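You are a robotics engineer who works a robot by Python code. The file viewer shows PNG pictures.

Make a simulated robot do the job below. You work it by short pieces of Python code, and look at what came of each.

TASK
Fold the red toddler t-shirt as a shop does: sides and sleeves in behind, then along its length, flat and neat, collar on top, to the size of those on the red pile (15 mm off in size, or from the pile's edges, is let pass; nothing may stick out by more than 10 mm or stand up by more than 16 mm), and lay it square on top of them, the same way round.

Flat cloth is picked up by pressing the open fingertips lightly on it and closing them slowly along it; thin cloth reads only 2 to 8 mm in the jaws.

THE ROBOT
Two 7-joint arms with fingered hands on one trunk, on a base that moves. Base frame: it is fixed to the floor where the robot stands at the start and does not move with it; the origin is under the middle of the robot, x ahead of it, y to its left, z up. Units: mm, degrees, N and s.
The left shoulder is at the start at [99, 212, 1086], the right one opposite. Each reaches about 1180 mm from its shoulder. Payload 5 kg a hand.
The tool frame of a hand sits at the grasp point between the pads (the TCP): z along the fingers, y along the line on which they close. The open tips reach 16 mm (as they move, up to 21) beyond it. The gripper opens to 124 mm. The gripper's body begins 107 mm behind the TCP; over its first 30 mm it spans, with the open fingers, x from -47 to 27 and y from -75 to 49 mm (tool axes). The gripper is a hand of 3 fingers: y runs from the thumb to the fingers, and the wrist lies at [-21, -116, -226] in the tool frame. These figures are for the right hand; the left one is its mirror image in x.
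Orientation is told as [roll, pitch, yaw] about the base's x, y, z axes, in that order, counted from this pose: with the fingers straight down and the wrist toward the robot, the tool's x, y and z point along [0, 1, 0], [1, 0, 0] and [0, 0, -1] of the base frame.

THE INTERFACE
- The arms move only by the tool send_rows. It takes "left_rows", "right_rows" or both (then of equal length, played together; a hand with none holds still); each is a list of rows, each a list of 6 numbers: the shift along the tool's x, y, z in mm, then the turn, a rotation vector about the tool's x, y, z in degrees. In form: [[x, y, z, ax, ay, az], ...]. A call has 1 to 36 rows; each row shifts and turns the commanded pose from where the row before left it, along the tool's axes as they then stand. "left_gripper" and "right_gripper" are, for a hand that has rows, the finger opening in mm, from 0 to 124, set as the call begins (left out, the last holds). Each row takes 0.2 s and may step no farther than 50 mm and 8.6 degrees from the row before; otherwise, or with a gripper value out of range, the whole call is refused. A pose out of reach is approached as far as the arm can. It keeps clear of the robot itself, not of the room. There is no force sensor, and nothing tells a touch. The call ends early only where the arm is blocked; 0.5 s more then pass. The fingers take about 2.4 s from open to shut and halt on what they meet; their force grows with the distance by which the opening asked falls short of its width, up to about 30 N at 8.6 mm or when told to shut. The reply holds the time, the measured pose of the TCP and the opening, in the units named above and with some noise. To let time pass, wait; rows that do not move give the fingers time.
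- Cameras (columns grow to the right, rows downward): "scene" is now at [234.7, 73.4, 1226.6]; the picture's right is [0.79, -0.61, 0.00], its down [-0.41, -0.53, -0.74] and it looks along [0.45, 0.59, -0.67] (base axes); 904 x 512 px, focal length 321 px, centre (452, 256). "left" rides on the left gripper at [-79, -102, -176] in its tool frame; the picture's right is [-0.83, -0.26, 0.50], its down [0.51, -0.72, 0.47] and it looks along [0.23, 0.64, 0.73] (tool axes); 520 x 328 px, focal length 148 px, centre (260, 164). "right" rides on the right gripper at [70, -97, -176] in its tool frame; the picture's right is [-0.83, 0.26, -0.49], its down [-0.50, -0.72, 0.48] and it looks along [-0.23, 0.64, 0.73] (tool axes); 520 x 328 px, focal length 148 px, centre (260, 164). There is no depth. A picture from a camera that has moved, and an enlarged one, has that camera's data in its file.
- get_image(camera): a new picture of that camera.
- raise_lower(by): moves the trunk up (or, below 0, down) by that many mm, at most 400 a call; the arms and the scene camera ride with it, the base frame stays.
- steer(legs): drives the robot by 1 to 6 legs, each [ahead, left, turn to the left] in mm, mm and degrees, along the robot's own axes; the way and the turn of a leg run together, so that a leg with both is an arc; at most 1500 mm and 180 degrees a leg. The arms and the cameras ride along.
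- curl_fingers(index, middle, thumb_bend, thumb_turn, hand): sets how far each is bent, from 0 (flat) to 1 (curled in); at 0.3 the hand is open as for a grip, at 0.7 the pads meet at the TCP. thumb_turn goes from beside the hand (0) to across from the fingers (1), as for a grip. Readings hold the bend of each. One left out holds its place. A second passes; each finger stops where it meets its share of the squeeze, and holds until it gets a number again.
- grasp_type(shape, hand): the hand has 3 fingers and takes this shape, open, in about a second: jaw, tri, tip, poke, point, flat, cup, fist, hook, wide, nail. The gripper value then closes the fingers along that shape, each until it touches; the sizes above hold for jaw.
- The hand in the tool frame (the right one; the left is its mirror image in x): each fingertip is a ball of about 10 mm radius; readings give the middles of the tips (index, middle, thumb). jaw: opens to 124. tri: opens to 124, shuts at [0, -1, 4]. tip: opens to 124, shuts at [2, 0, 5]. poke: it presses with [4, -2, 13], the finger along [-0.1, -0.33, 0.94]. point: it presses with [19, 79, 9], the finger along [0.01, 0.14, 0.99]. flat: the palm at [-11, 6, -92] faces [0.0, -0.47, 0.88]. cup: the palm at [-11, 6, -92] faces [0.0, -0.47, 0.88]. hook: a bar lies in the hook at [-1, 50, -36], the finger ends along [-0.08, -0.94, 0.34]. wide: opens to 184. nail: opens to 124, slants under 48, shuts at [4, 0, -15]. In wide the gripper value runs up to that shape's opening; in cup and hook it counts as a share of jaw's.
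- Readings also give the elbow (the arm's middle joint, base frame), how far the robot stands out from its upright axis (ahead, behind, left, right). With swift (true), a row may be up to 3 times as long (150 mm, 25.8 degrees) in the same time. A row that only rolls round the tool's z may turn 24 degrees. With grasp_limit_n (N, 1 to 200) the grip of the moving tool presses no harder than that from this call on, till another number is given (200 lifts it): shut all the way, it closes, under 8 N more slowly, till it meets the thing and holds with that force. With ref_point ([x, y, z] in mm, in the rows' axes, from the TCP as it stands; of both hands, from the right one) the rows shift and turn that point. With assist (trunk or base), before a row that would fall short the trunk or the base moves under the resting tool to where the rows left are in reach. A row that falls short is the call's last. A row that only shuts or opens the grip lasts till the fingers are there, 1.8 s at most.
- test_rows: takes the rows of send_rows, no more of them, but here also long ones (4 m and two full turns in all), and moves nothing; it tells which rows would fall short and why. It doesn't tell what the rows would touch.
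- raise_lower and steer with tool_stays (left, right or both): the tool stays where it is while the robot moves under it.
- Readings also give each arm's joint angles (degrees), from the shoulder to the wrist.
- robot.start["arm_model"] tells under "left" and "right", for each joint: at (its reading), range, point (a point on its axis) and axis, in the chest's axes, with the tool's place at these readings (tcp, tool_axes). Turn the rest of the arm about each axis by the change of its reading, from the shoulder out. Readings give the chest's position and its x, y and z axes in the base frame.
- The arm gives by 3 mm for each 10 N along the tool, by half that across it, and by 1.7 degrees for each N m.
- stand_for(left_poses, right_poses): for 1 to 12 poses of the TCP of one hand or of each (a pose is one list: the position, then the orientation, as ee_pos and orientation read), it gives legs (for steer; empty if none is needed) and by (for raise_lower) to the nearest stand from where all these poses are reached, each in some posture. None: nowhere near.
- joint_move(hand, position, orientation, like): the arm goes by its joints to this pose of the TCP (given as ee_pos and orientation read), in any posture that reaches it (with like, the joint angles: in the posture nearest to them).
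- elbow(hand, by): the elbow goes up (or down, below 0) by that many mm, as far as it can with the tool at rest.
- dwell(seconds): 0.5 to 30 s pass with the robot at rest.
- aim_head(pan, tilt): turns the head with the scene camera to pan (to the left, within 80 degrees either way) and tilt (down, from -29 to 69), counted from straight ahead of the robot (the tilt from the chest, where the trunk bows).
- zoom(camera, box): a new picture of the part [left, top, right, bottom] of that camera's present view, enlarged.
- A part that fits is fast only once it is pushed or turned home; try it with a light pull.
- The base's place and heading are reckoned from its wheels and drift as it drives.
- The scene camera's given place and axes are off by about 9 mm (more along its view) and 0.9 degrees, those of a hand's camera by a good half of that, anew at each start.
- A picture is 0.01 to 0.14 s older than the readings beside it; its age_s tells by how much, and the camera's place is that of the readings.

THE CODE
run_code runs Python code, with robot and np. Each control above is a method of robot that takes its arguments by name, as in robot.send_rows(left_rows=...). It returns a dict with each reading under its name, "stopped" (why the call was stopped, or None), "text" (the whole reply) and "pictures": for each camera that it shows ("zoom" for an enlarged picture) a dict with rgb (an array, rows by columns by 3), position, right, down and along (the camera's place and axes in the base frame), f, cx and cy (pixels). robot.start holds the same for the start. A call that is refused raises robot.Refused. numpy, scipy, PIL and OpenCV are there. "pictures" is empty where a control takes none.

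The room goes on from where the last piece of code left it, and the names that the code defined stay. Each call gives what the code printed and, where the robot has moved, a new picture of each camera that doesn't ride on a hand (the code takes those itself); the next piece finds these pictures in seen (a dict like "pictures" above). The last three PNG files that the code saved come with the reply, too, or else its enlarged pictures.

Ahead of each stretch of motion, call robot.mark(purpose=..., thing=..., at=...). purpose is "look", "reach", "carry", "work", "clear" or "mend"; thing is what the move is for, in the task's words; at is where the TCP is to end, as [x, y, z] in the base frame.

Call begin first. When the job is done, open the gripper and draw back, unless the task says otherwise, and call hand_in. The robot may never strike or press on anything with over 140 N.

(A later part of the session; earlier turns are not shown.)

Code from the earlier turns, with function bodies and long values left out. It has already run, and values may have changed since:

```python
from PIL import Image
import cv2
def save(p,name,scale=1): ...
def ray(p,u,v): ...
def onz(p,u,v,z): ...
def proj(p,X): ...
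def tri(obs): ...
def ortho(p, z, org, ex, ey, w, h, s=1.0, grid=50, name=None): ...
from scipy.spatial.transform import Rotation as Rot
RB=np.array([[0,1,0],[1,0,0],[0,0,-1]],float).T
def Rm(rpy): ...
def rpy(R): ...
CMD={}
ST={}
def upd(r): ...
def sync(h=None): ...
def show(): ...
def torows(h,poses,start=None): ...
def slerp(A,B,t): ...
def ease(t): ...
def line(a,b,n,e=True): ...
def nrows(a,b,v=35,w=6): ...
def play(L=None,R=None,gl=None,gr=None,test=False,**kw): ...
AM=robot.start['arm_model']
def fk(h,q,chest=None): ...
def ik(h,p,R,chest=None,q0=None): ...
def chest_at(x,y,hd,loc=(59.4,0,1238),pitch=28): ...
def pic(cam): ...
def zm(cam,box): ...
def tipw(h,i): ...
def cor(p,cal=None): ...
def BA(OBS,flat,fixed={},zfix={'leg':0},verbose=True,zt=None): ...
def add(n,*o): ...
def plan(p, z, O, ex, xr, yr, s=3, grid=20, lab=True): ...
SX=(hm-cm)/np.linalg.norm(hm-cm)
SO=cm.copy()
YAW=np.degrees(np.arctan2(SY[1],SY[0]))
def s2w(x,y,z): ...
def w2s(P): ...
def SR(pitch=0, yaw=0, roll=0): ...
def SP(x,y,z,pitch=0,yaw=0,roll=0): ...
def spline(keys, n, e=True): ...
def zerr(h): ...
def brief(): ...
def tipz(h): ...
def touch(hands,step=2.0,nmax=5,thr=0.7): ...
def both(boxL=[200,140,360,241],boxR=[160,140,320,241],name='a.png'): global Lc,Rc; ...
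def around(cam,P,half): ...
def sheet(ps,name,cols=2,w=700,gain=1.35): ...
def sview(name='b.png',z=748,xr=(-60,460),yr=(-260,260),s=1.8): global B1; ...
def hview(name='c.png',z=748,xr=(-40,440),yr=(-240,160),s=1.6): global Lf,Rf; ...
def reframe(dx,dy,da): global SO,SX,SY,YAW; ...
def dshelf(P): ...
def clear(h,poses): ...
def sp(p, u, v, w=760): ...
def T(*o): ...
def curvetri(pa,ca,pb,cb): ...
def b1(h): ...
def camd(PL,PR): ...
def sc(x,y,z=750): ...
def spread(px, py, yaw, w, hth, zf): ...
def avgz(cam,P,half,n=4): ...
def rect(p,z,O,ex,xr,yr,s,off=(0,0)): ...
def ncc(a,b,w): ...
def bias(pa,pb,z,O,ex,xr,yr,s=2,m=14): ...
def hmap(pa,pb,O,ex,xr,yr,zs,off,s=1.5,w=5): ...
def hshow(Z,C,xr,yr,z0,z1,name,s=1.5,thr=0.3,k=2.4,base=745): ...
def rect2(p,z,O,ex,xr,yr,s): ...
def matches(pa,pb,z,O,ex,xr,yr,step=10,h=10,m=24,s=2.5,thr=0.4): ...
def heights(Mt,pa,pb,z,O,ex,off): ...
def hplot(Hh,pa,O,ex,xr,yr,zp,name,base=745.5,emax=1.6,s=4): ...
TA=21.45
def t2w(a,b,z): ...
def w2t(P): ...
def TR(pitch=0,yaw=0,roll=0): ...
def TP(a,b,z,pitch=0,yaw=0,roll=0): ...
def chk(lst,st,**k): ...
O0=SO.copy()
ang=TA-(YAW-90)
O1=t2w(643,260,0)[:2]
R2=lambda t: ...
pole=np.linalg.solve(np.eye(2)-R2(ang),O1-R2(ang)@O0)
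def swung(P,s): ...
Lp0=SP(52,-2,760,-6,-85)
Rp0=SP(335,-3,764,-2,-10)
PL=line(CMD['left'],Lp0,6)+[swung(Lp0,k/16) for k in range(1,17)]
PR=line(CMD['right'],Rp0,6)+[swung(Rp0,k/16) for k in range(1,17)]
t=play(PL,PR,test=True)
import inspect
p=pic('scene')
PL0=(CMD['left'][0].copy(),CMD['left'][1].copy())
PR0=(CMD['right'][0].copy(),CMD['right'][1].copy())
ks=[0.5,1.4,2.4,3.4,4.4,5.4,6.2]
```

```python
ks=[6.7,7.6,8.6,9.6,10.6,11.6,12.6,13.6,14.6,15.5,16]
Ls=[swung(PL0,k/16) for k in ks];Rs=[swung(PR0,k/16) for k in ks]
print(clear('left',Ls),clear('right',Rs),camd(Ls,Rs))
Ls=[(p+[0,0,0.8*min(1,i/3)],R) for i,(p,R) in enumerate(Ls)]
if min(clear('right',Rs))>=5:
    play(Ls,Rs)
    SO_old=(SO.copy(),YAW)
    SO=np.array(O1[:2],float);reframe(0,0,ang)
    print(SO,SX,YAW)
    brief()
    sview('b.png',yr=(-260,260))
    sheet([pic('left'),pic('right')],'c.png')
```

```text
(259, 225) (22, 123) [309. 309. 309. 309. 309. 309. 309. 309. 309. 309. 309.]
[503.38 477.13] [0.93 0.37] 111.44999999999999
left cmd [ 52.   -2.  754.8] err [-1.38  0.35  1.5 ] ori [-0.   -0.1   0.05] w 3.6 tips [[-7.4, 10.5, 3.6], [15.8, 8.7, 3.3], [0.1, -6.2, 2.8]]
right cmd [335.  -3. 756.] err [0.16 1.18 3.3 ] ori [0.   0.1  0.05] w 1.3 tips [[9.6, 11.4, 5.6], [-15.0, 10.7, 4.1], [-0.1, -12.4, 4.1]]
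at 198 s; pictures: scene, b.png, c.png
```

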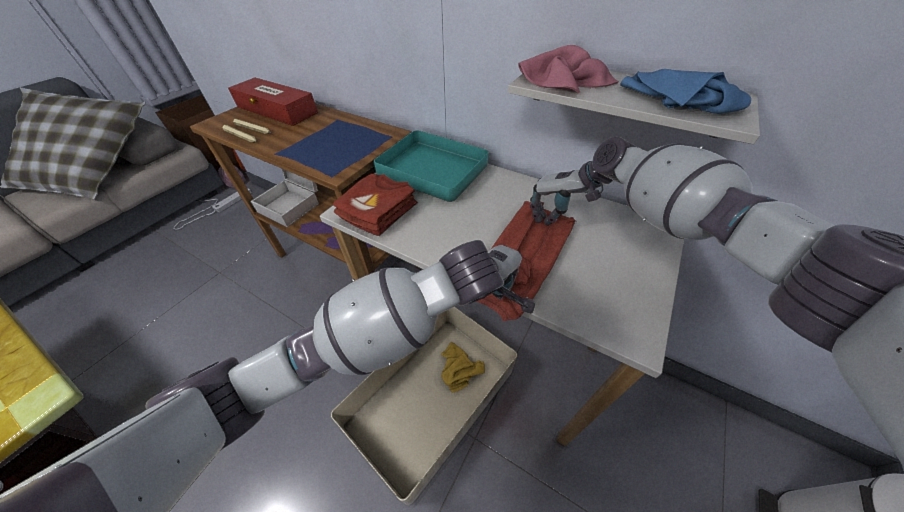

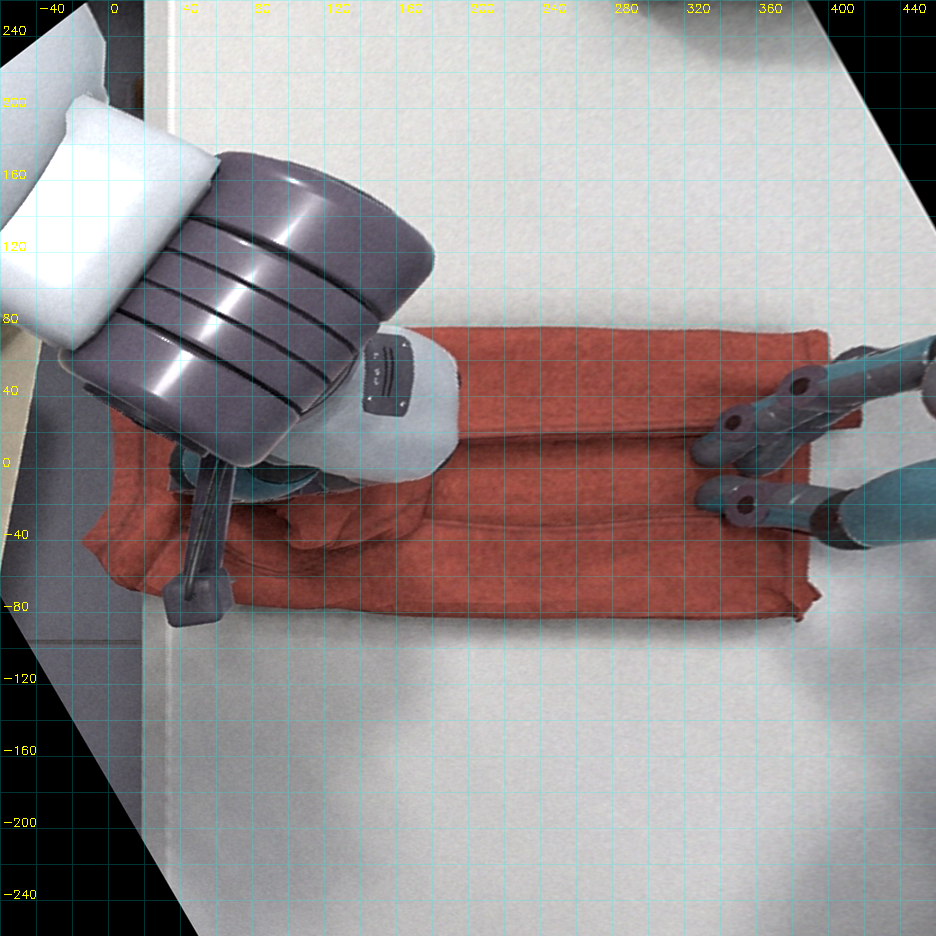

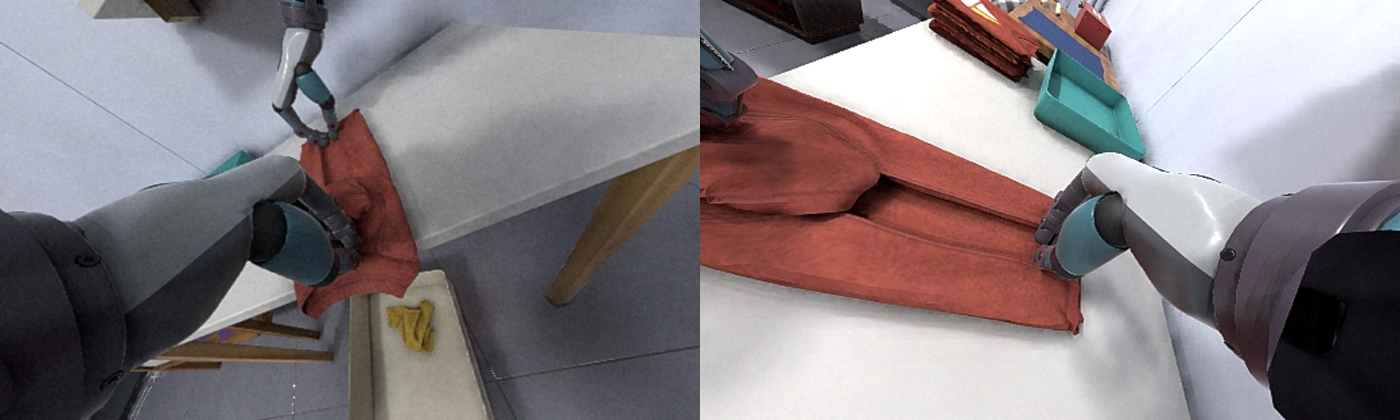

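```python
print(AM['left']['range'],AM['right']['range'])
print({k:ST[k] for k in ST if 'joint' in k or 'chest' in k or 'base' in k})
def HR(h,pitch=0,toe=0,tilt=0,yaw=0):
    s=1 if h=='left' else -1
    E=lambda ax,a:Rot.from_euler(ax,a,degrees=True).as_matrix()
    return E('z',TA+yaw)@E('y',pitch)@E('z',-s*toe)@E('x',-s*tilt)@RB
def HP(h,a,b,z,pitch=0,toe=0,tilt=0,yaw=0): return (t2w(a,b,z),HR(h,pitch,toe,tilt,yaw))
for toe,tilt in [(15,10),(25,5),(0,20),(30,0)]:
    L=HP('left',1025,312,756,0,toe,tilt);R=HP('right',1025,208,760,0,toe,tilt)
    print(toe,tilt,camd([L],[R]),clear('left',[L]),clear('right',[R]),'wrist',w2t(L[0]+L[1]@[21,-116,-226]),w2t(R[0]+R[1]@[-21,-116,-226]))
    chk([('left',L),('right',R)],(36.5,45,39.9))
z1=around('right',s2w(385,-60,752),45);z2=around('right',s2w(385,40,752),45);z3=around('scene',s2w(380,0,750),40);z4=around('left',s2w(10,0,750),70)
sheet([z1,z2,z3,z4],'c.png')
```

```text
[[-66.0, 170.0], [-23.0, 147.0], [-147.0, 147.0], [2.0, 144.0], [-164.0, 164.0], [-115.0, 115.0], [-172.0, 172.0]] [[-66.0, 170.0], [-23.0, 147.0], [-147.0, 147.0], [2.0, 144.0], [-164.0, 164.0], [-115.0, 115.0], [-172.0, 172.0]]
{'left_joint angles': [56.5, 29.1, -49.8, 114.2, 12.7, -75.7, 43.5], 'right_joint angles': [99.2, 21.2, -84.4, 47.1, 107.1, -47.8, -49.3], 'chest position': [83.7, 80.8, 1238.8], 'chest axes': [[0.6774, 0.5674, -0.4682], [-0.642, 0.7667, 0.0001], [0.359, 0.3005, 0.8836]], "right joints allow a turn about the tool's z of": [20.0, -20.0], "left joints allow a turn about the tool's z of": [230.0, -100.0]}
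15 10 [73.] (41, 127) (40, 123) wrist [928.46 399.91 974.92] [928.46 120.09 978.92]
  left [1025.  312.  756.] [ 94.  -5. -26.  18.  48. -52. -28.] err 0.0 margin 16 elbow [ 499.  342. 1065.]
  right [1025.  208.  760.] [ 92.  27. -74.  62.  49. -49.  48.] err 0.0 margin 50 elbow [ 631. -201. 1047.]
25 5 [82.] (33, 124) (31, 120) wrist [937.03 397.84 979.31] [937.03 122.16 983.31]
  left [1025.  312.  756.] [ 98.  -7. -23.   9.  49. -52. -44.] err 2.9 margin 7 elbow [ 512.  328. 1098.]
  right [1025.  208.  760.] [ 96.  27. -80.  60.  56. -46.  36.] err 0.0 margin 50 elbow [ 640. -195. 1068.]
0 20 [85.] (63, 135) (62, 131) wrist [909.   409.03 961.19] [909.   110.97 965.19]
  left [1025.  312.  756.] [ 88.  -1. -29.  30.  48. -52.  -6.] err 0.0 margin 22 elbow [ 472.  367. 1016.]
  right [1025.  208.  760.] [ 84.  27. -60.  67.  36. -52.  65.] err 0.0 margin 50 elbow [ 605. -210.  996.]
30 0 [75.] (32, 123) (30, 119) wrist [935.04 388.19 982.  ] [935.04 131.81 986.  ]
  left [1025.  312.  756.] [ 97.  -7. -25.  12.  48. -52. -48.] err 0.2 margin 10 elbow [ 509.  328. 1089.]
  right [1025.  208.  760.] [ 97.  27. -82.  60.  56. -46.  31.] err 0.0 margin 50 elbow [ 643. -189. 1074.]
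at 198 s; pictures: c.png
```

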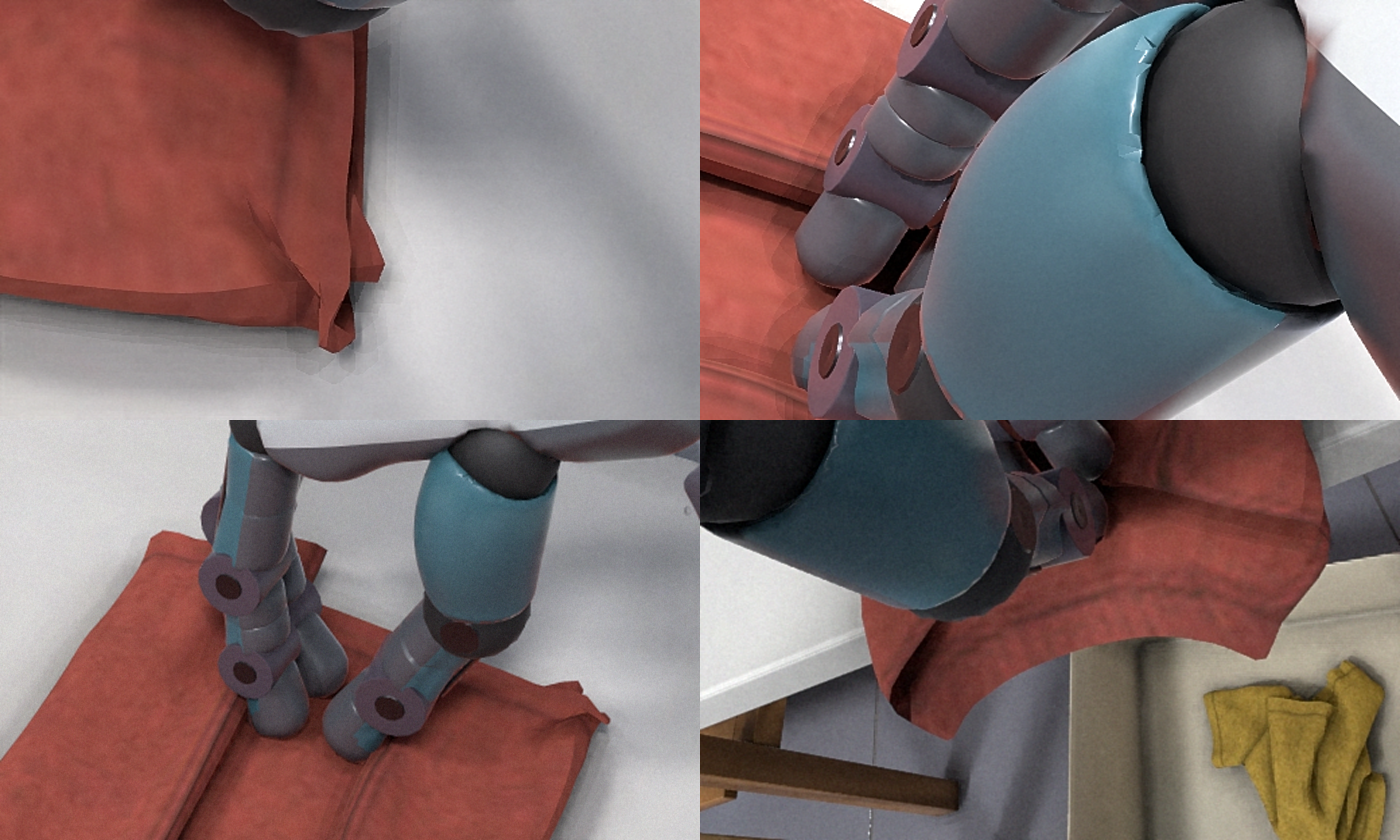

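```python
from matplotlib.path import Path as _P
```

```text
Traceback (most recent call last):
  File "code93", line 1, in <module>
    from matplotlib.path import Path as _P
ModuleNotFoundError: No module named 'matplotlib'
at 198 s; pictures: none, as the robot has not moved
```

```python
BK=np.array([(135,358),(689,505),(657,874),(58,755)],np.float32)
def footgap(x,y,hd):
    Rz=R2(hd);pts=[np.array([x,y])+Rz@np.array([u,v]) for u in np.linspace(-120,140,7) for v in np.linspace(-160,160,9)]
    return -max(cv2.pointPolygonTest(BK,(float(p[0]),float(p[1])),True) for p in pts)
print('now',footgap(36.5,45,39.9),w2t([36.5,45,0]))
print([ (k,ST[k]) for k in ST if 'stand' in k or 'ahead' in k or 'out' in k])
qL=[70,20,-40,70,30,-70,10];qR=[90,20,-70,50,50,-60,30]
def ev(st,pitch,toe=0,tilt=20,z=828,a=858,zc=1238):
    ch=chest_at(*st,loc=(59.4,0,zc));o=[]
    for h,b,q0 in (('left',756,qL),('right',647,qR)):
        P=HP(h,a,b,z,pitch,toe,tilt);q,e,m=ik(h,P[0],P[1],ch,q0);o.append((round(e,1),round(m),np.round(q).astype(int).tolist()))
    return o
for st in [(36.5,45,39.9),(100,110,60),(179,55,65),(180,170,70),(260,190,75),(330,190,80),(400,220,90),(-100,350,35),(-130,600,20)]:
    print(st,w2t([st[0],st[1],0])[:2].round(),'gap',round(footgap(*st)))
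    for pitch in (0,15,30): print('   ',pitch,ev(st,pitch))
```

```text
now 137.38784306158252 [50.43 28.54  0.  ]
[('stands out', [1000.0, 260.0, 510.0, 440.0]), ("right joints allow a turn about the tool's z of", [20.0, -20.0]), ("left joints allow a turn about the tool's z of", [230.0, -100.0])]
(36.5, 45, 39.9) [50. 29.] gap 137
    0 [(np.float64(5.9), 7, [100, 23, -15, 9, 61, -66, -44]), (np.float64(0.0), 4, [100, -19, -79, 27, 35, -54, 85])]
    15 [(np.float64(31.7), 7, [103, 22, -22, 9, 55, -70, -33]), (np.float64(15.1), 0, [105, -23, -90, 14, 69, -52, 71])]
    30 [(np.float64(62.4), 7, [104, 21, -36, 9, 57, -75, -24]), (np.float64(41.8), 0, [106, -23, -88, 9, 84, -56, 63])]
(100, 110, 60) [133.  66.] gap 93
    0 [(np.float64(0.0), 25, [93, 6, -21, 27, 58, -71, -34]), (np.float64(0.0), 34, [83, 16, -59, 79, 16, -81, 95])]
    15 [(np.float64(18.4), 7, [104, 2, -34, 9, 61, -72, -32]), (np.float64(0.0), 35, [87, 17, -58, 72, 34, -80, 92])]
    30 [(np.float64(49.6), 7, [106, 1, -53, 9, 69, -76, -23]), (np.float64(0.0), 36, [91, 16, -58, 63, 52, -79, 87])]
(179, 55, 65) [187. -14.] gap 116
    0 [(np.float64(14.6), 7, [102, 4, -24, 9, 65, -67, -47]), (np.float64(0.0), 32, [85, 13, -60, 74, 15, -83, 99])]
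    15 [(np.float64(38.3), 7, [104, 2, -36, 9, 64, -70, -36]), (np.float64(0.0), 34, [88, 14, -59, 69, 32, -81, 96])]
    30 [(np.float64(67.2), 7, [106, 1, -51, 9, 67, -74, -28]), (np.float64(0.0), 35, [91, 14, -58, 60, 49, -80, 92])]
(180, 170, 70) [230.  92.] gap 25
    0 [(np.float64(0.0), 28, [83, 5, -28, 51, 60, -77, -25]), (np.float64(0.0), 21, [73, 28, -53, 100, 12, -94, 102])]
    15 [(np.float64(0.0), 23, [92, 0, -30, 36, 53, -84, -22]), (np.float64(0.0), 24, [76, 30, -51, 96, 30, -91, 103])]
    30 [(np.float64(13.3), 7, [104, -8, -36, 9, 51, -84, -25]), (np.float64(0.0), 29, [80, 33, -53, 90, 49, -86, 102])]
(260, 190, 75) [311.  82.] gap -7
    0 [(np.float64(0.0), 31, [79, 8, -30, 61, 62, -80, -23]), (np.float64(0.0), 14, [70, 29, -54, 107, 10, -101, 108])]
    15 [(np.float64(0.0), 26, [86, 3, -33, 50, 56, -89, -19]), (np.float64(0.0), 17, [71, 31, -49, 104, 26, -98, 109])]
    30 [(np.float64(0.0), 19, [95, -4, -35, 31, 48, -95, -20]), (np.float64(0.0), 24, [75, 35, -50, 100, 46, -91, 111])]
(330, 190, 80) [377.  56.] gap 18
    0 [(np.float64(0.0), 31, [78, 8, -30, 62, 64, -83, -26]), (np.float64(0.0), 10, [78, 33, -65, 109, 16, -105, 122])]
    15 [(np.float64(0.0), 24, [85, 4, -34, 53, 57, -91, -22]), (np.float64(0.0), 14, [72, 32, -52, 108, 27, -101, 117])]
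    30 [(np.float64(0.0), 17, [92, -3, -36, 37, 49, -98, -22]), (np.float64(0.0), 20, [71, 35, -47, 104, 42, -95, 117])]
(400, 220, 90) [453.  58.] gap 25
    0 [(np.float64(0.0), 26, [77, 3, -33, 65, 64, -86, -28]), (np.float64(0.0), 8, [91, 42, -84, 118, 29, -107, 145])]
    15 [(np.float64(0.0), 21, [83, -1, -38, 57, 58, -94, -23]), (np.float64(0.0), 12, [75, 43, -60, 117, 33, -103, 135])]
    30 [(np.float64(0.0), 15, [90, -7, -41, 44, 51, -100, -22]), (np.float64(0.0), 16, [63, 41, -41, 115, 40, -99, 126])]
(-100, 350, 35) [ 35. 362.] gap 58
    0 [(np.float64(0.0), 45, [68, 26, -23, 79, 52, -70, 9]), (np.float64(0.0), 41, [81, 18, -60, 86, 24, -72, 77])]
    15 [(np.float64(0.0), 32, [76, 22, -26, 68, 51, -83, 11]), (np.float64(0.0), 40, [87, 17, -62, 78, 43, -75, 74])]
    30 [(np.float64(0.0), 21, [85, 17, -28, 52, 50, -94, 10]), (np.float64(0.0), 36, [91, 14, -62, 66, 59, -79, 68])]
(-130, 600, 20) [ 98. 606.] gap 51
    0 [(np.float64(0.0), 35, [50, 28, -18, 109, 34, -77, 35]), (np.float64(0.0), 40, [76, 28, -60, 104, 31, -70, 68])]
    15 [(np.float64(0.0), 26, [58, 28, -21, 101, 43, -89, 38]), (np.float64(0.0), 40, [83, 26, -63, 96, 49, -75, 67])]
    30 [(np.float64(0.0), 15, [65, 26, -24, 90, 49, -100, 39]), (np.float64(0.0), 34, [88, 23, -64, 85, 64, -81, 63])]
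at 198 s; pictures: none, as the robot has not moved
```

```python
L0,R0=CMD['left'],CMD['right']
Lm=HP('left',830,325,850,0,12,10);Rm_=HP('right',1010,205,815,0,25,10)
Lk=[(L0[0]+[0,0,6],L0[1]),(L0[0]+[0,0,20],L0[1])];Rk=[(R0[0]+[0,0,5],R0[1]),(R0[0]+[0,0,16],R0[1])]
Ls=Lk+spline([Lk[-1],HP('left',720,275,825,-4,2,3),Lm],10);Rs=Rk+spline([Rk[-1],(t2w(985,245,800),slerp(R0[1],Rm_[1],0.25)),Rm_],10)
print(clear('left',Ls),clear('right',Rs),camd(Ls,Rs))
play(Ls,Rs,test=True)
robot.mark(purpose='reach',thing='hem of the red toddler t-shirt',at=[float(v) for v in t2w(1025,312,757)])
play(Lk,Rk,gl=12,gr=8)
brief()
sheet([around('left',s2w(50,0,750),80),around('right',s2w(335,0,750),80)],'c.png')
```

```text
(192, 115) (-14, 68) [309. 309. 305. 299. 291. 280. 267. 254. 240. 229. 220. 214.]
every row is in reach
left fingertips at the last pose, as now bent (base frame): [[665.0, 598.0, 848.0], [661.0, 622.0, 844.0], [646.0, 604.0, 848.0]]
right fingertips at the last pose, as now bent (base frame): [[865.0, 576.0, 811.0], [883.0, 560.0, 808.0], [856.0, 553.0, 812.0]]
left cmd [ 52.   -2.  774.8] err [-0.6  -0.39  0.1 ] ori [-0.1  -0.    0.05] w 10.6 tips [[-8.0, 16.0, 4.9], [15.8, 15.7, 5.6], [-0.5, -16.3, 4.8]]
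right cmd [335.  -3. 772.] err [ 0.35  1.64 -1.6 ] ori [0.1  0.1  0.05] w 8.6 tips [[8.3, 14.1, 4.6], [-14.7, 13.4, 5.4], [0.0, -15.6, 5.1]]
at 199 s; pictures: scene, c.png
```

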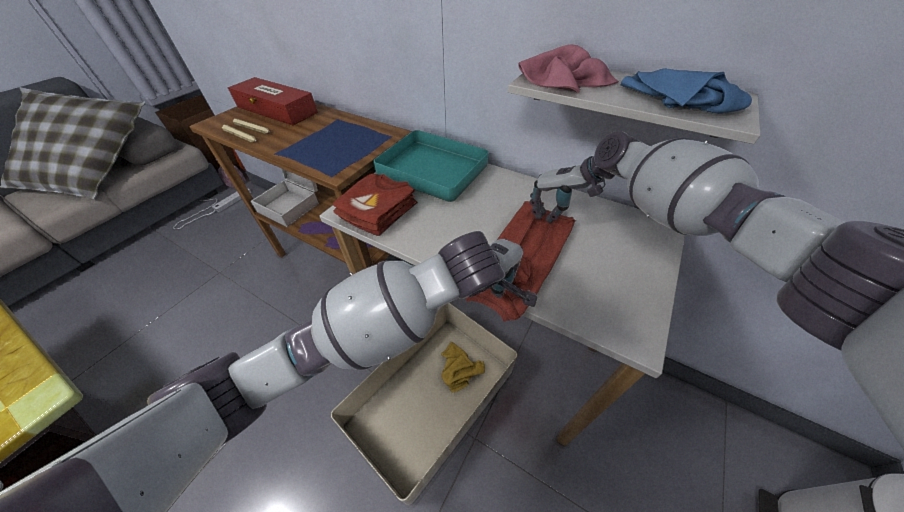

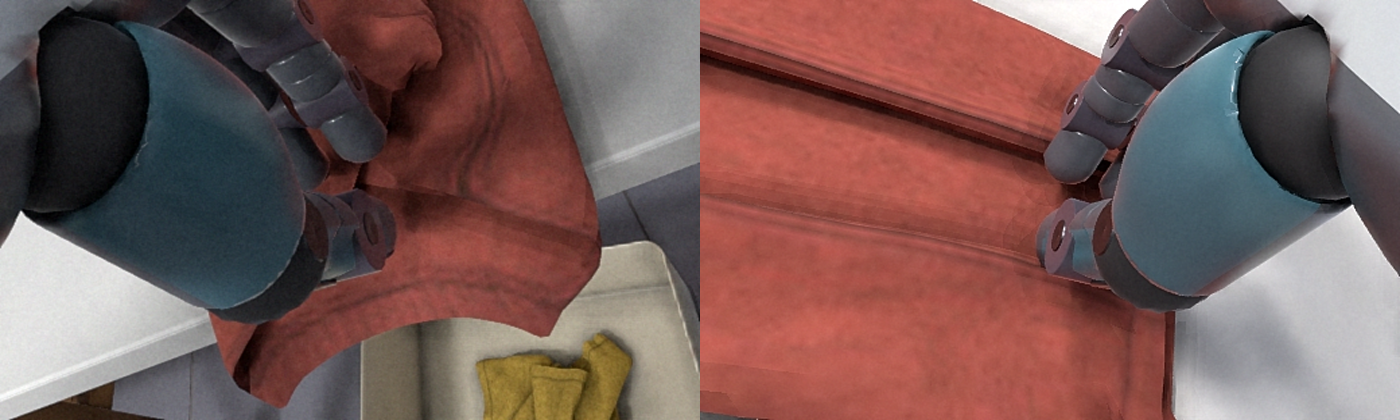

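```python
L0,R0=CMD['left'],CMD['right']
Lm=HP('left',850,320,840,0,12,10);Rm_=HP('right',1005,207,795,0,15,10)
Ls=spline([L0,HP('left',715,272,822,-4,2,3),Lm],12);Rs=spline([R0,(t2w(972,248,786),slerp(R0[1],Rm_[1],0.25)),(t2w(985,225,793),slerp(R0[1],Rm_[1],0.7)),Rm_],12)
print(clear('left',Ls),clear('right',Rs),[clear('right',[r])[0] for r in Rs],camd(Ls,Rs))
if clear('right',Rs)[0]>=3:
    play(Ls,Rs,gl=30,gr=30)
    brief()
    sview('b.png',yr=(-200,200),xr=(-40,440),s=2)
    sheet([pic('left'),pic('right'),around('left',s2w(110,0,760),70),around('right',s2w(380,0,750),70)],'c.png')
```

```text
(172, 103) (5, 88) [5, 5, 6, 11, 17, 22, 26, 29, 31, 31, 31, 30] [302. 294. 283. 271. 257. 243. 230. 217. 205. 195. 189. 184.]
left cmd [207.  60. 840.] err [-1.14 -0.7   1.1 ] ori [0.1  0.   0.05] w 28.1 tips [[-8.3, 23.8, 4.7], [16.3, 24.2, 5.1], [0.0, -26.5, 4.1]]
right cmd [362. -53. 795.] err [ 0.38  1.49 -0.9 ] ori [-0.1   0.   -0.05] w 28.9 tips [[9.4, 24.8, 4.7], [-15.1, 24.1, 5.4], [0.2, -26.4, 3.7]]
at 202 s; pictures: scene, b.png, c.png
```

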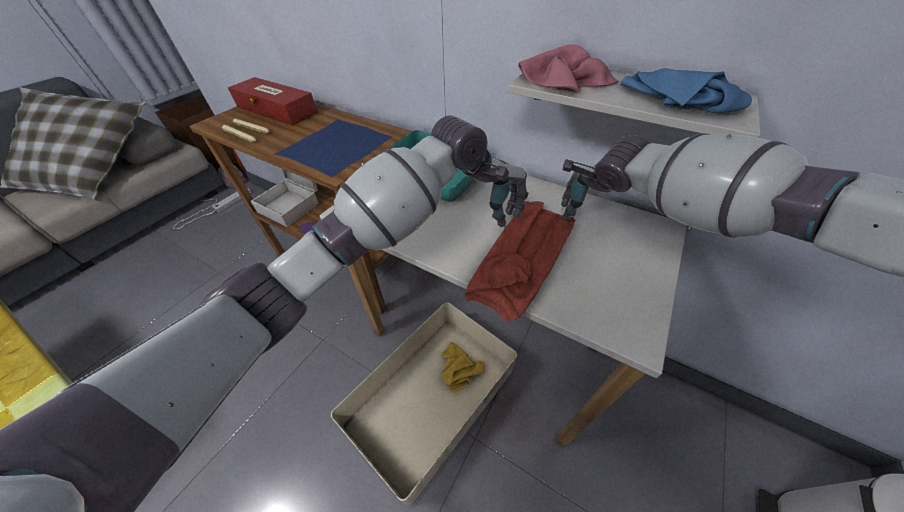

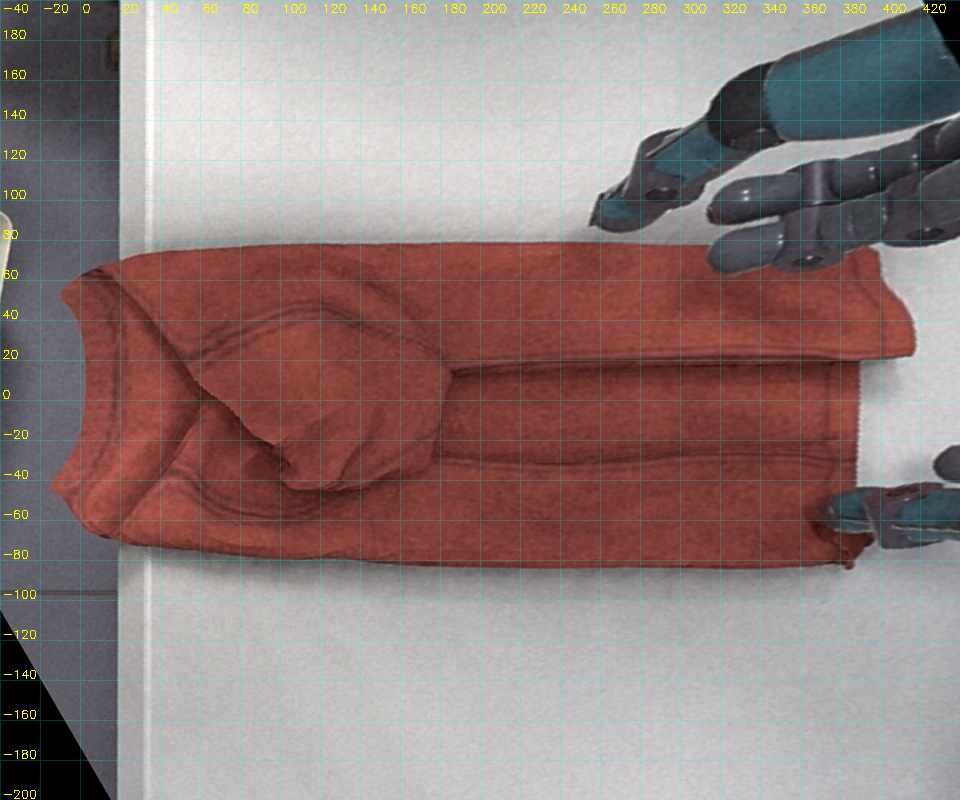

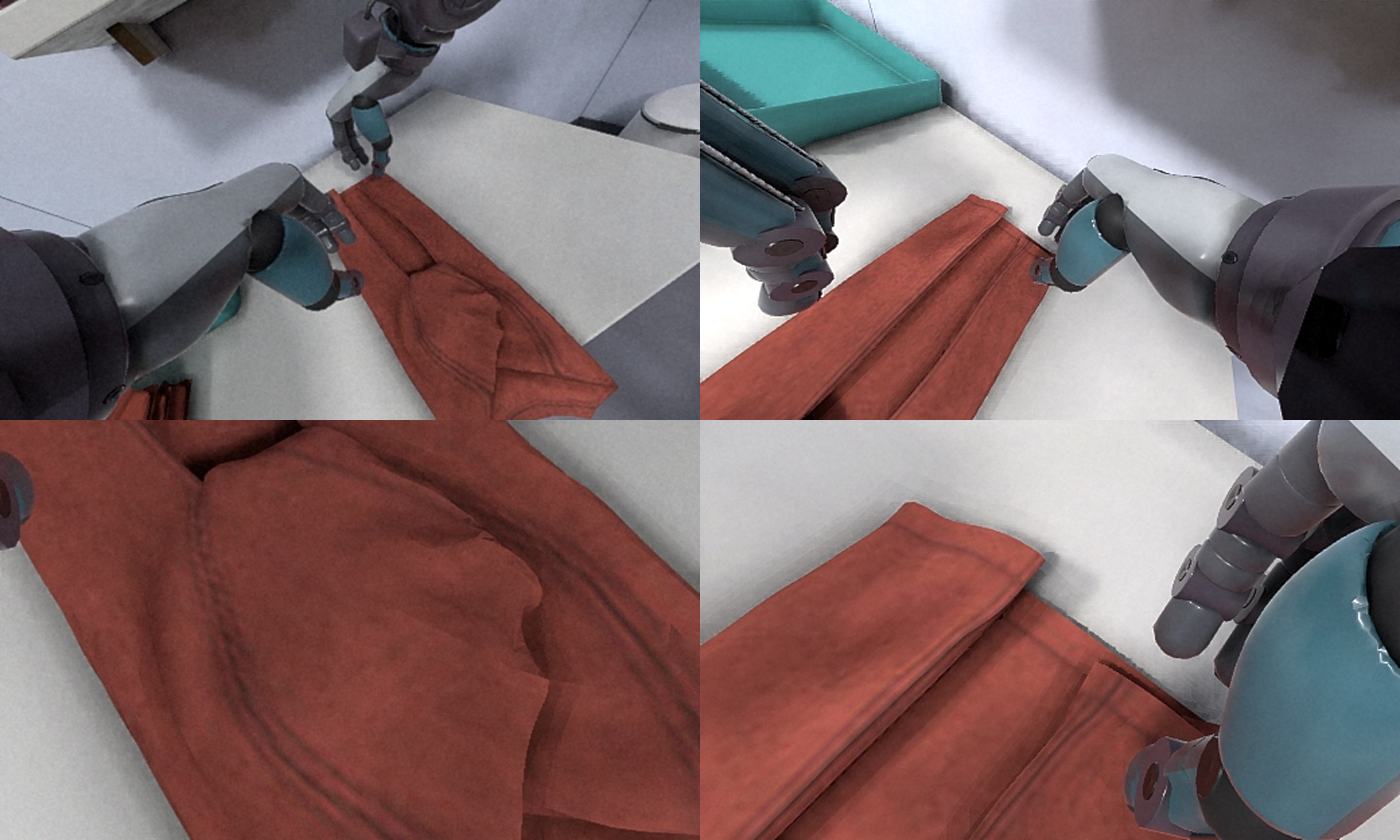

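```python
A=around('scene',s2w(100,0,755),60);Bl=around('left',s2w(100,0,755),85)
Mt=matches(A,Bl,758,SO,SX,(-10,230),(-80,80),step=10,h=10,m=22)
print(len(Mt))
flat=Mt[(Mt[:,0]>=200)&(abs(Mt[:,1]+5)<12)];print(flat)
# anchor: choose offset so that the bare channel (2 plies) is ~5 mm high
best=None
for ox in np.arange(-14,14.1,1):
  for oy in np.arange(-14,14.1,1):
    pass
Hh=heights(Mt,A,Bl,758,SO,SX,(0,0));print(np.median(Hh[:,3]),np.percentile(Hh[:,2],[5,50,95]))
Image.fromarray(np.vstack([plan(A,760,SO,SX,(-30,250),(-100,100),3),plan(Bl,760,SO,SX,(-30,250),(-100,100),3)])).save('b.png')
```

```text
288
[[200.   -10.    20.     2.4    0.52]
 [210.   -10.     8.    -1.2    0.79]
 [210.     0.     4.8  -16.4    0.46]
 [220.   -10.     6.4   11.6    0.68]
 [220.     0.     7.2   -2.     0.68]
 [230.     0.     7.2   14.4    0.54]]
3.1922943835009985 [736.21 760.84 777.7 ]
at 202 s; pictures: b.png
```

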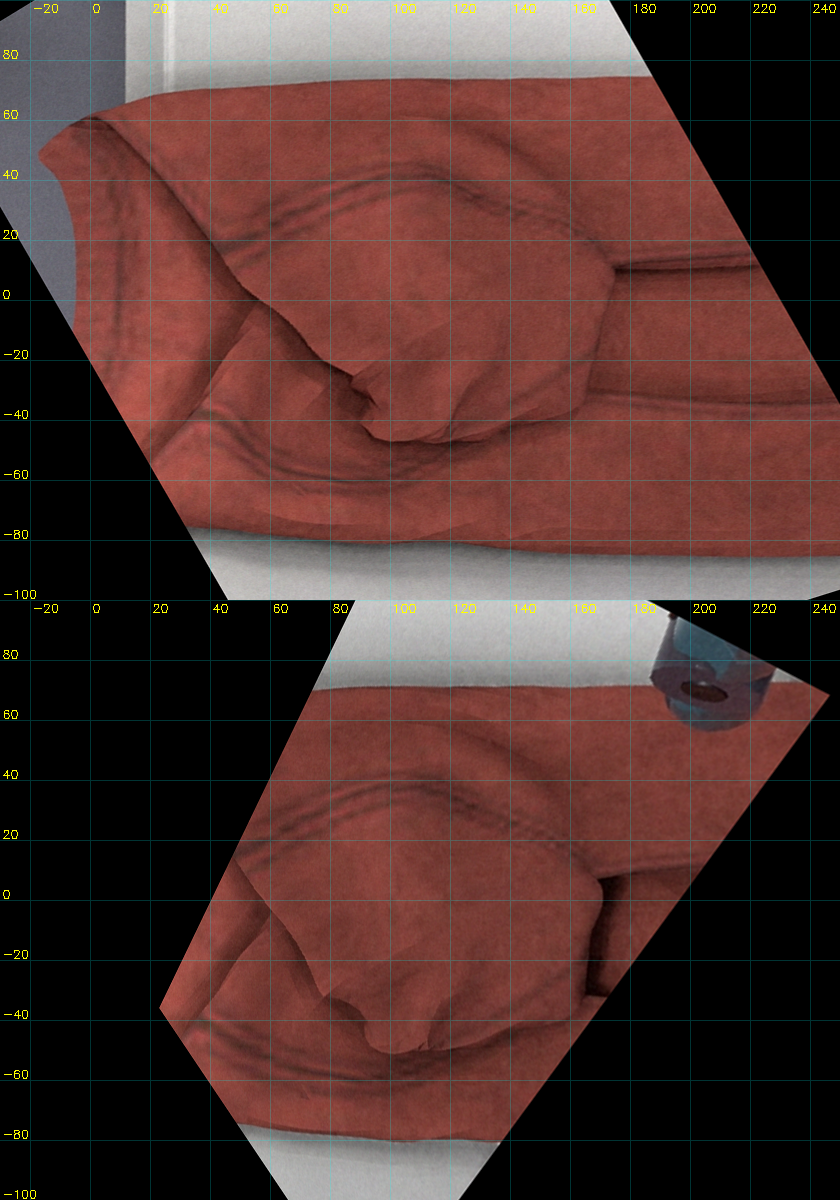

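```python
def avgzoom(cam,box,n=4):
    ps=[zm(cam,box) for _ in range(n)];q=dict(ps[0]);q['rgb']=np.mean([p['rgb'].astype(float) for p in ps],0);return q
pS=pic('scene');pL=pic('left')
def boxfor(p,pts,m=6):
    uv=np.array([proj(cor(p),P) for P in pts]);return [max(0,uv[:,0].min()-m),max(0,uv[:,1].min()-m),min(p['rgb'].shape[1],uv[:,0].max()+m),min(p['rgb'].shape[0],uv[:,1].max()+m)]
pts=[s2w(x,y,755) for x in (10,260) for y in (-85,85)]
A=avgzoom('scene',boxfor(pS,pts));Bl=avgzoom('left',boxfor(pL,pts))
Mt=matches(A,Bl,758,SO,SX,(20,250),(-70,70),step=10,h=10,m=20,thr=0.55)
flat=Mt[(Mt[:,0]>=195)&(abs(Mt[:,1]+8)<13)];print(flat)
for off in [(0,-3),(3,-3),(-3,-3),(0,-5)]:
    Hh=heights(Mt,A,Bl,758,SO,SX,off);fl=Hh[(Mt[:,0]>=195)&(abs(Mt[:,1]+8)<13)]
    print(off,np.median(Hh[:,3]),np.median(fl[:,2])-745.5)
Hh=heights(Mt,A,Bl,758,SO,SX,(0,-3));hplot(Hh,A,SO,SX,(0,270),(-95,95),760,'b.png',emax=2.5)
```

```text
[[200.     0.     4.     0.4    0.58]
 [210.   -10.     4.     0.8    0.62]
 [220.   -10.     3.6    0.8    0.6 ]
 [230.   -10.     2.8    1.2    0.58]
 [240.   -10.     2.4    0.8    0.58]
 [240.     0.     2.4    0.4    0.57]
 [250.   -10.     2.     0.8    0.58]
 [250.     0.     2.     0.4    0.68]]
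(0, -3) 0.7515423747042649 4.381459330383677
(3, -3) 1.9979367802878332 8.098912148999375
(-3, -3) 0.83540488791614 0.6474258292995501
(0, -5) 2.3853006764653397 1.9368162299297182
at 202 s; pictures: b.png
```

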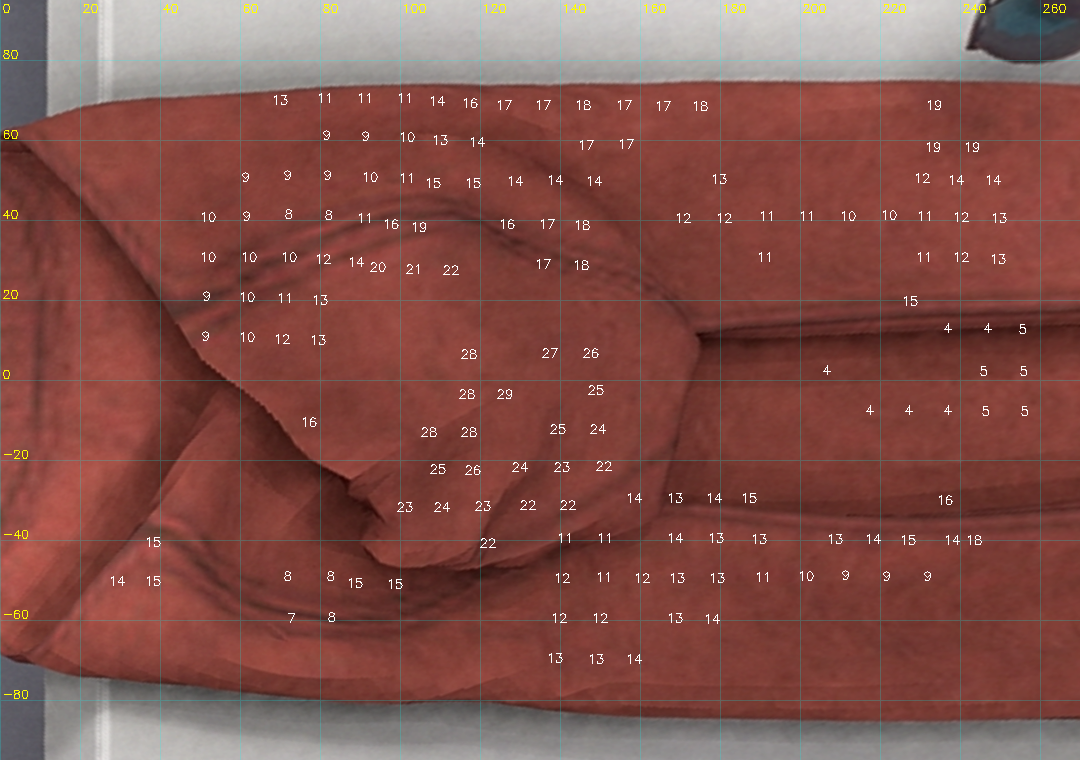

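```python
L0,R0=CMD['left'],CMD['right']
Lp=HP('left',1022,310,790,2,10,12);Rp=HP('right',1020,208,788,2,10,12)
Ls=spline([L0,HP('left',950,315,820,1,11,11),Lp],7);Rs=line(R0,Rp,7)
print(clear('left',Ls),clear('right',Rs),camd(Ls,Rs))
t=play(Ls,Rs,test=True)
if 'every row' in t['text']:
    play(Ls,Rs,gl=28,gr=28)
    brief()
    cs=[around('scene',s2w(380,0,750),32),around('left',s2w(380,10,750),62),around('right',s2w(380,-10,750),62)]
    sheet(cs[1:],'c.png')
    Image.fromarray(np.hstack([plan(c,752,SO,SX,(320,440),(-100,100),3.6) for c in cs])).save('b.png')
```

```text
(15, 66) (20, 89) [170. 149. 125. 101.  81.  69.  65.]
every row is in reach
left fingertips at the last pose, as now bent (base frame): [[863.0, 658.0, 787.0], [859.0, 681.0, 782.0], [812.0, 656.0, 788.0]]
right fingertips at the last pose, as now bent (base frame): [[889.0, 589.0, 784.0], [900.0, 569.0, 779.0], [850.0, 555.0, 785.0]]
left cmd [379.  50. 790.] err [-0.62 -0.9   0.7 ] ori [ 0.05 -0.17 -0.24] w 27.2 tips [[-7.5, 23.7, 5.3], [16.2, 24.2, 5.7], [0.4, -24.7, 4.2]]
right cmd [377. -52. 788.] err [ 0.6   0.95 -0.6 ] ori [-0.15 -0.07  0.14] w 27.9 tips [[9.7, 23.8, 5.1], [-15.1, 24.1, 5.4], [-0.2, -25.0, 4.1]]
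at 204 s; pictures: scene, c.png, b.png
```

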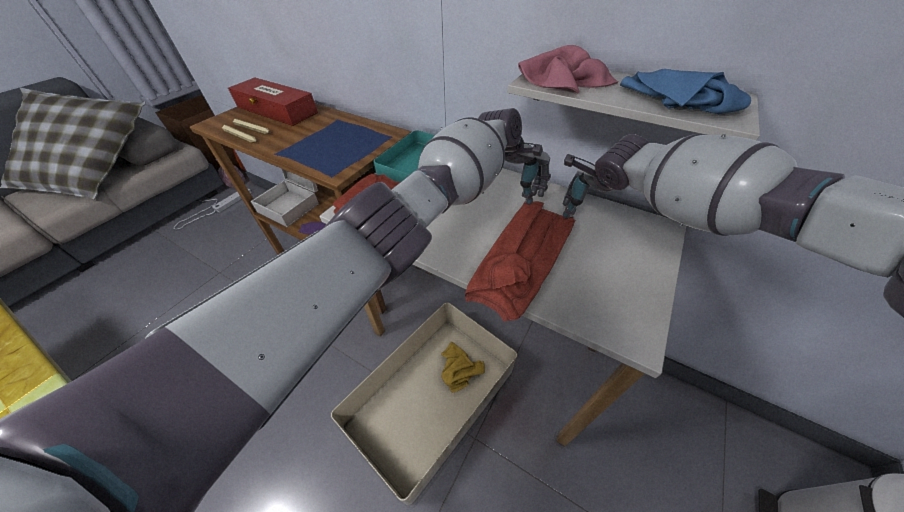

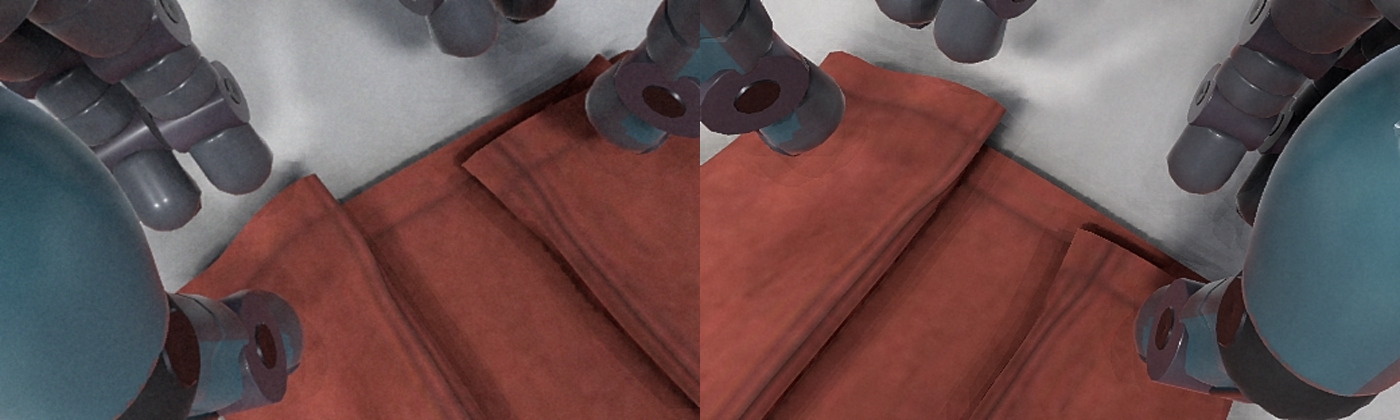

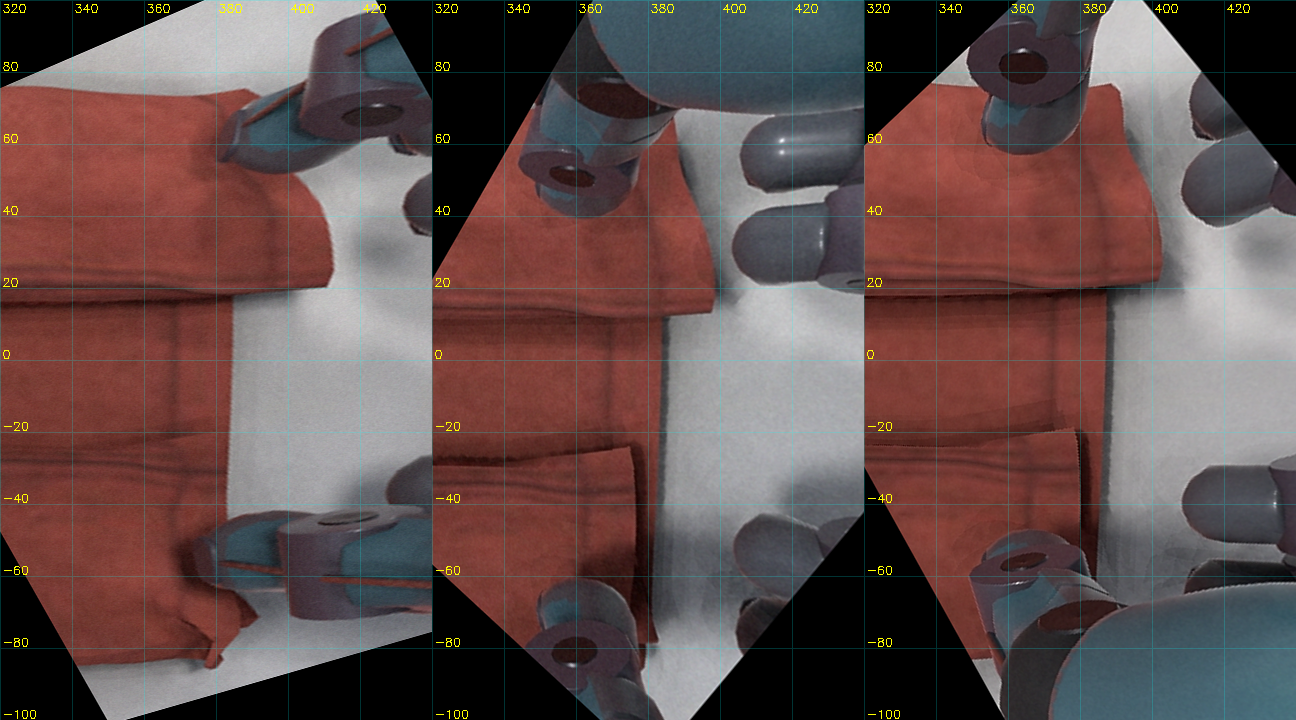

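```python
L0,R0=CMD['left'],CMD['right']
Lg=HP('left',643+383.5,260+46,765,2,10,12);Rg=HP('right',643+381,260-52,768,2,10,12)
print(camd([Lg],[Rg]))
Lg=HP('left',643+383.5,260+46,765,2,10,13);Rg=HP('right',643+381,260-52,768,2,10,13)
play(line(L0,Lg,3),line(R0,Rg,3))
brief()
touch(['left','right'],step=2.0,nmax=6,thr=0.9)
brief()
cs=[around('left',s2w(380,10,750),62),around('right',s2w(380,-10,750),62),around('scene',s2w(380,0,750),30)]
sheet(cs,'c.png')
```

```text
[61.]
left cmd [383.5  46.  765. ] err [-1.01 -0.66  1.7 ] ori [ 0.35 -0.17 -0.24] w 27.2 tips [[-7.5, 23.7, 5.3], [16.2, 24.2, 5.7], [0.4, -24.7, 4.2]]
right cmd [381. -52. 768.] err [ 1.07  1.66 -0.8 ] ori [-0.15  0.33  0.24] w 27.9 tips [[9.7, 23.8, 5.1], [-15.1, 24.1, 5.4], [-0.2, -25.0, 4.1]]
left z 763.0 give -1.4 [[-7.5, 23.7, 5.3], [16.2, 24.2, 5.7], [0.4, -24.7, 4.2]]
right z 766.0 give 0.1 [[9.7, 23.8, 5.1], [-15.1, 24.1, 5.4], [-0.2, -25.0, 4.1]]
left z 761.0 give -0.4 [[-7.5, 23.7, 5.3], [16.2, 24.2, 5.7], [0.4, -24.7, 4.2]]
right z 764.0 give 0.2 [[9.7, 23.8, 5.1], [-15.1, 24.1, 5.4], [-0.2, -25.0, 4.1]]
left z 759.0 give -0.2 [[-7.5, 23.7, 5.3], [16.2, 24.2, 5.7], [0.4, -24.7, 4.2]]
right z 762.0 give 0.97 [[9.7, 23.8, 5.1], [-14.5, 23.7, 5.2], [-0.2, -25.0, 4.1]]
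left z 757.0 give 0.2 [[-7.5, 23.7, 5.3], [16.2, 24.2, 5.7], [0.4, -24.7, 4.2]]
right z 762.0 give 0.8 [[9.7, 23.8, 5.1], [-14.8, 23.5, 5.4], [-0.2, -25.0, 4.1]]
left z 755.0 give 2.47 [[-7.5, 23.7, 5.3], [16.4, 23.1, 4.7], [-1.1, -25.1, 3.2]]
right z 762.0 give 0.9 [[9.7, 23.8, 5.1], [-14.8, 23.5, 5.4], [-0.2, -25.0, 4.1]]
left cmd [383.5  46.  755. ] err [-0.7  -0.14  3.5 ] ori [ 0.15 -0.07 -0.24] w 27.4 tips [[-7.5, 23.7, 5.3], [16.4, 23.1, 4.7], [-1.1, -25.1, 3.2]]
right cmd [381. -52. 762.] err [0.61 1.31 0.1 ] ori [-0.25  0.23  0.24] w 28.5 tips [[9.7, 23.8, 5.1], [-14.8, 23.5, 5.4], [-0.2, -25.0, 4.1]]
at 208 s; pictures: scene, c.png
```

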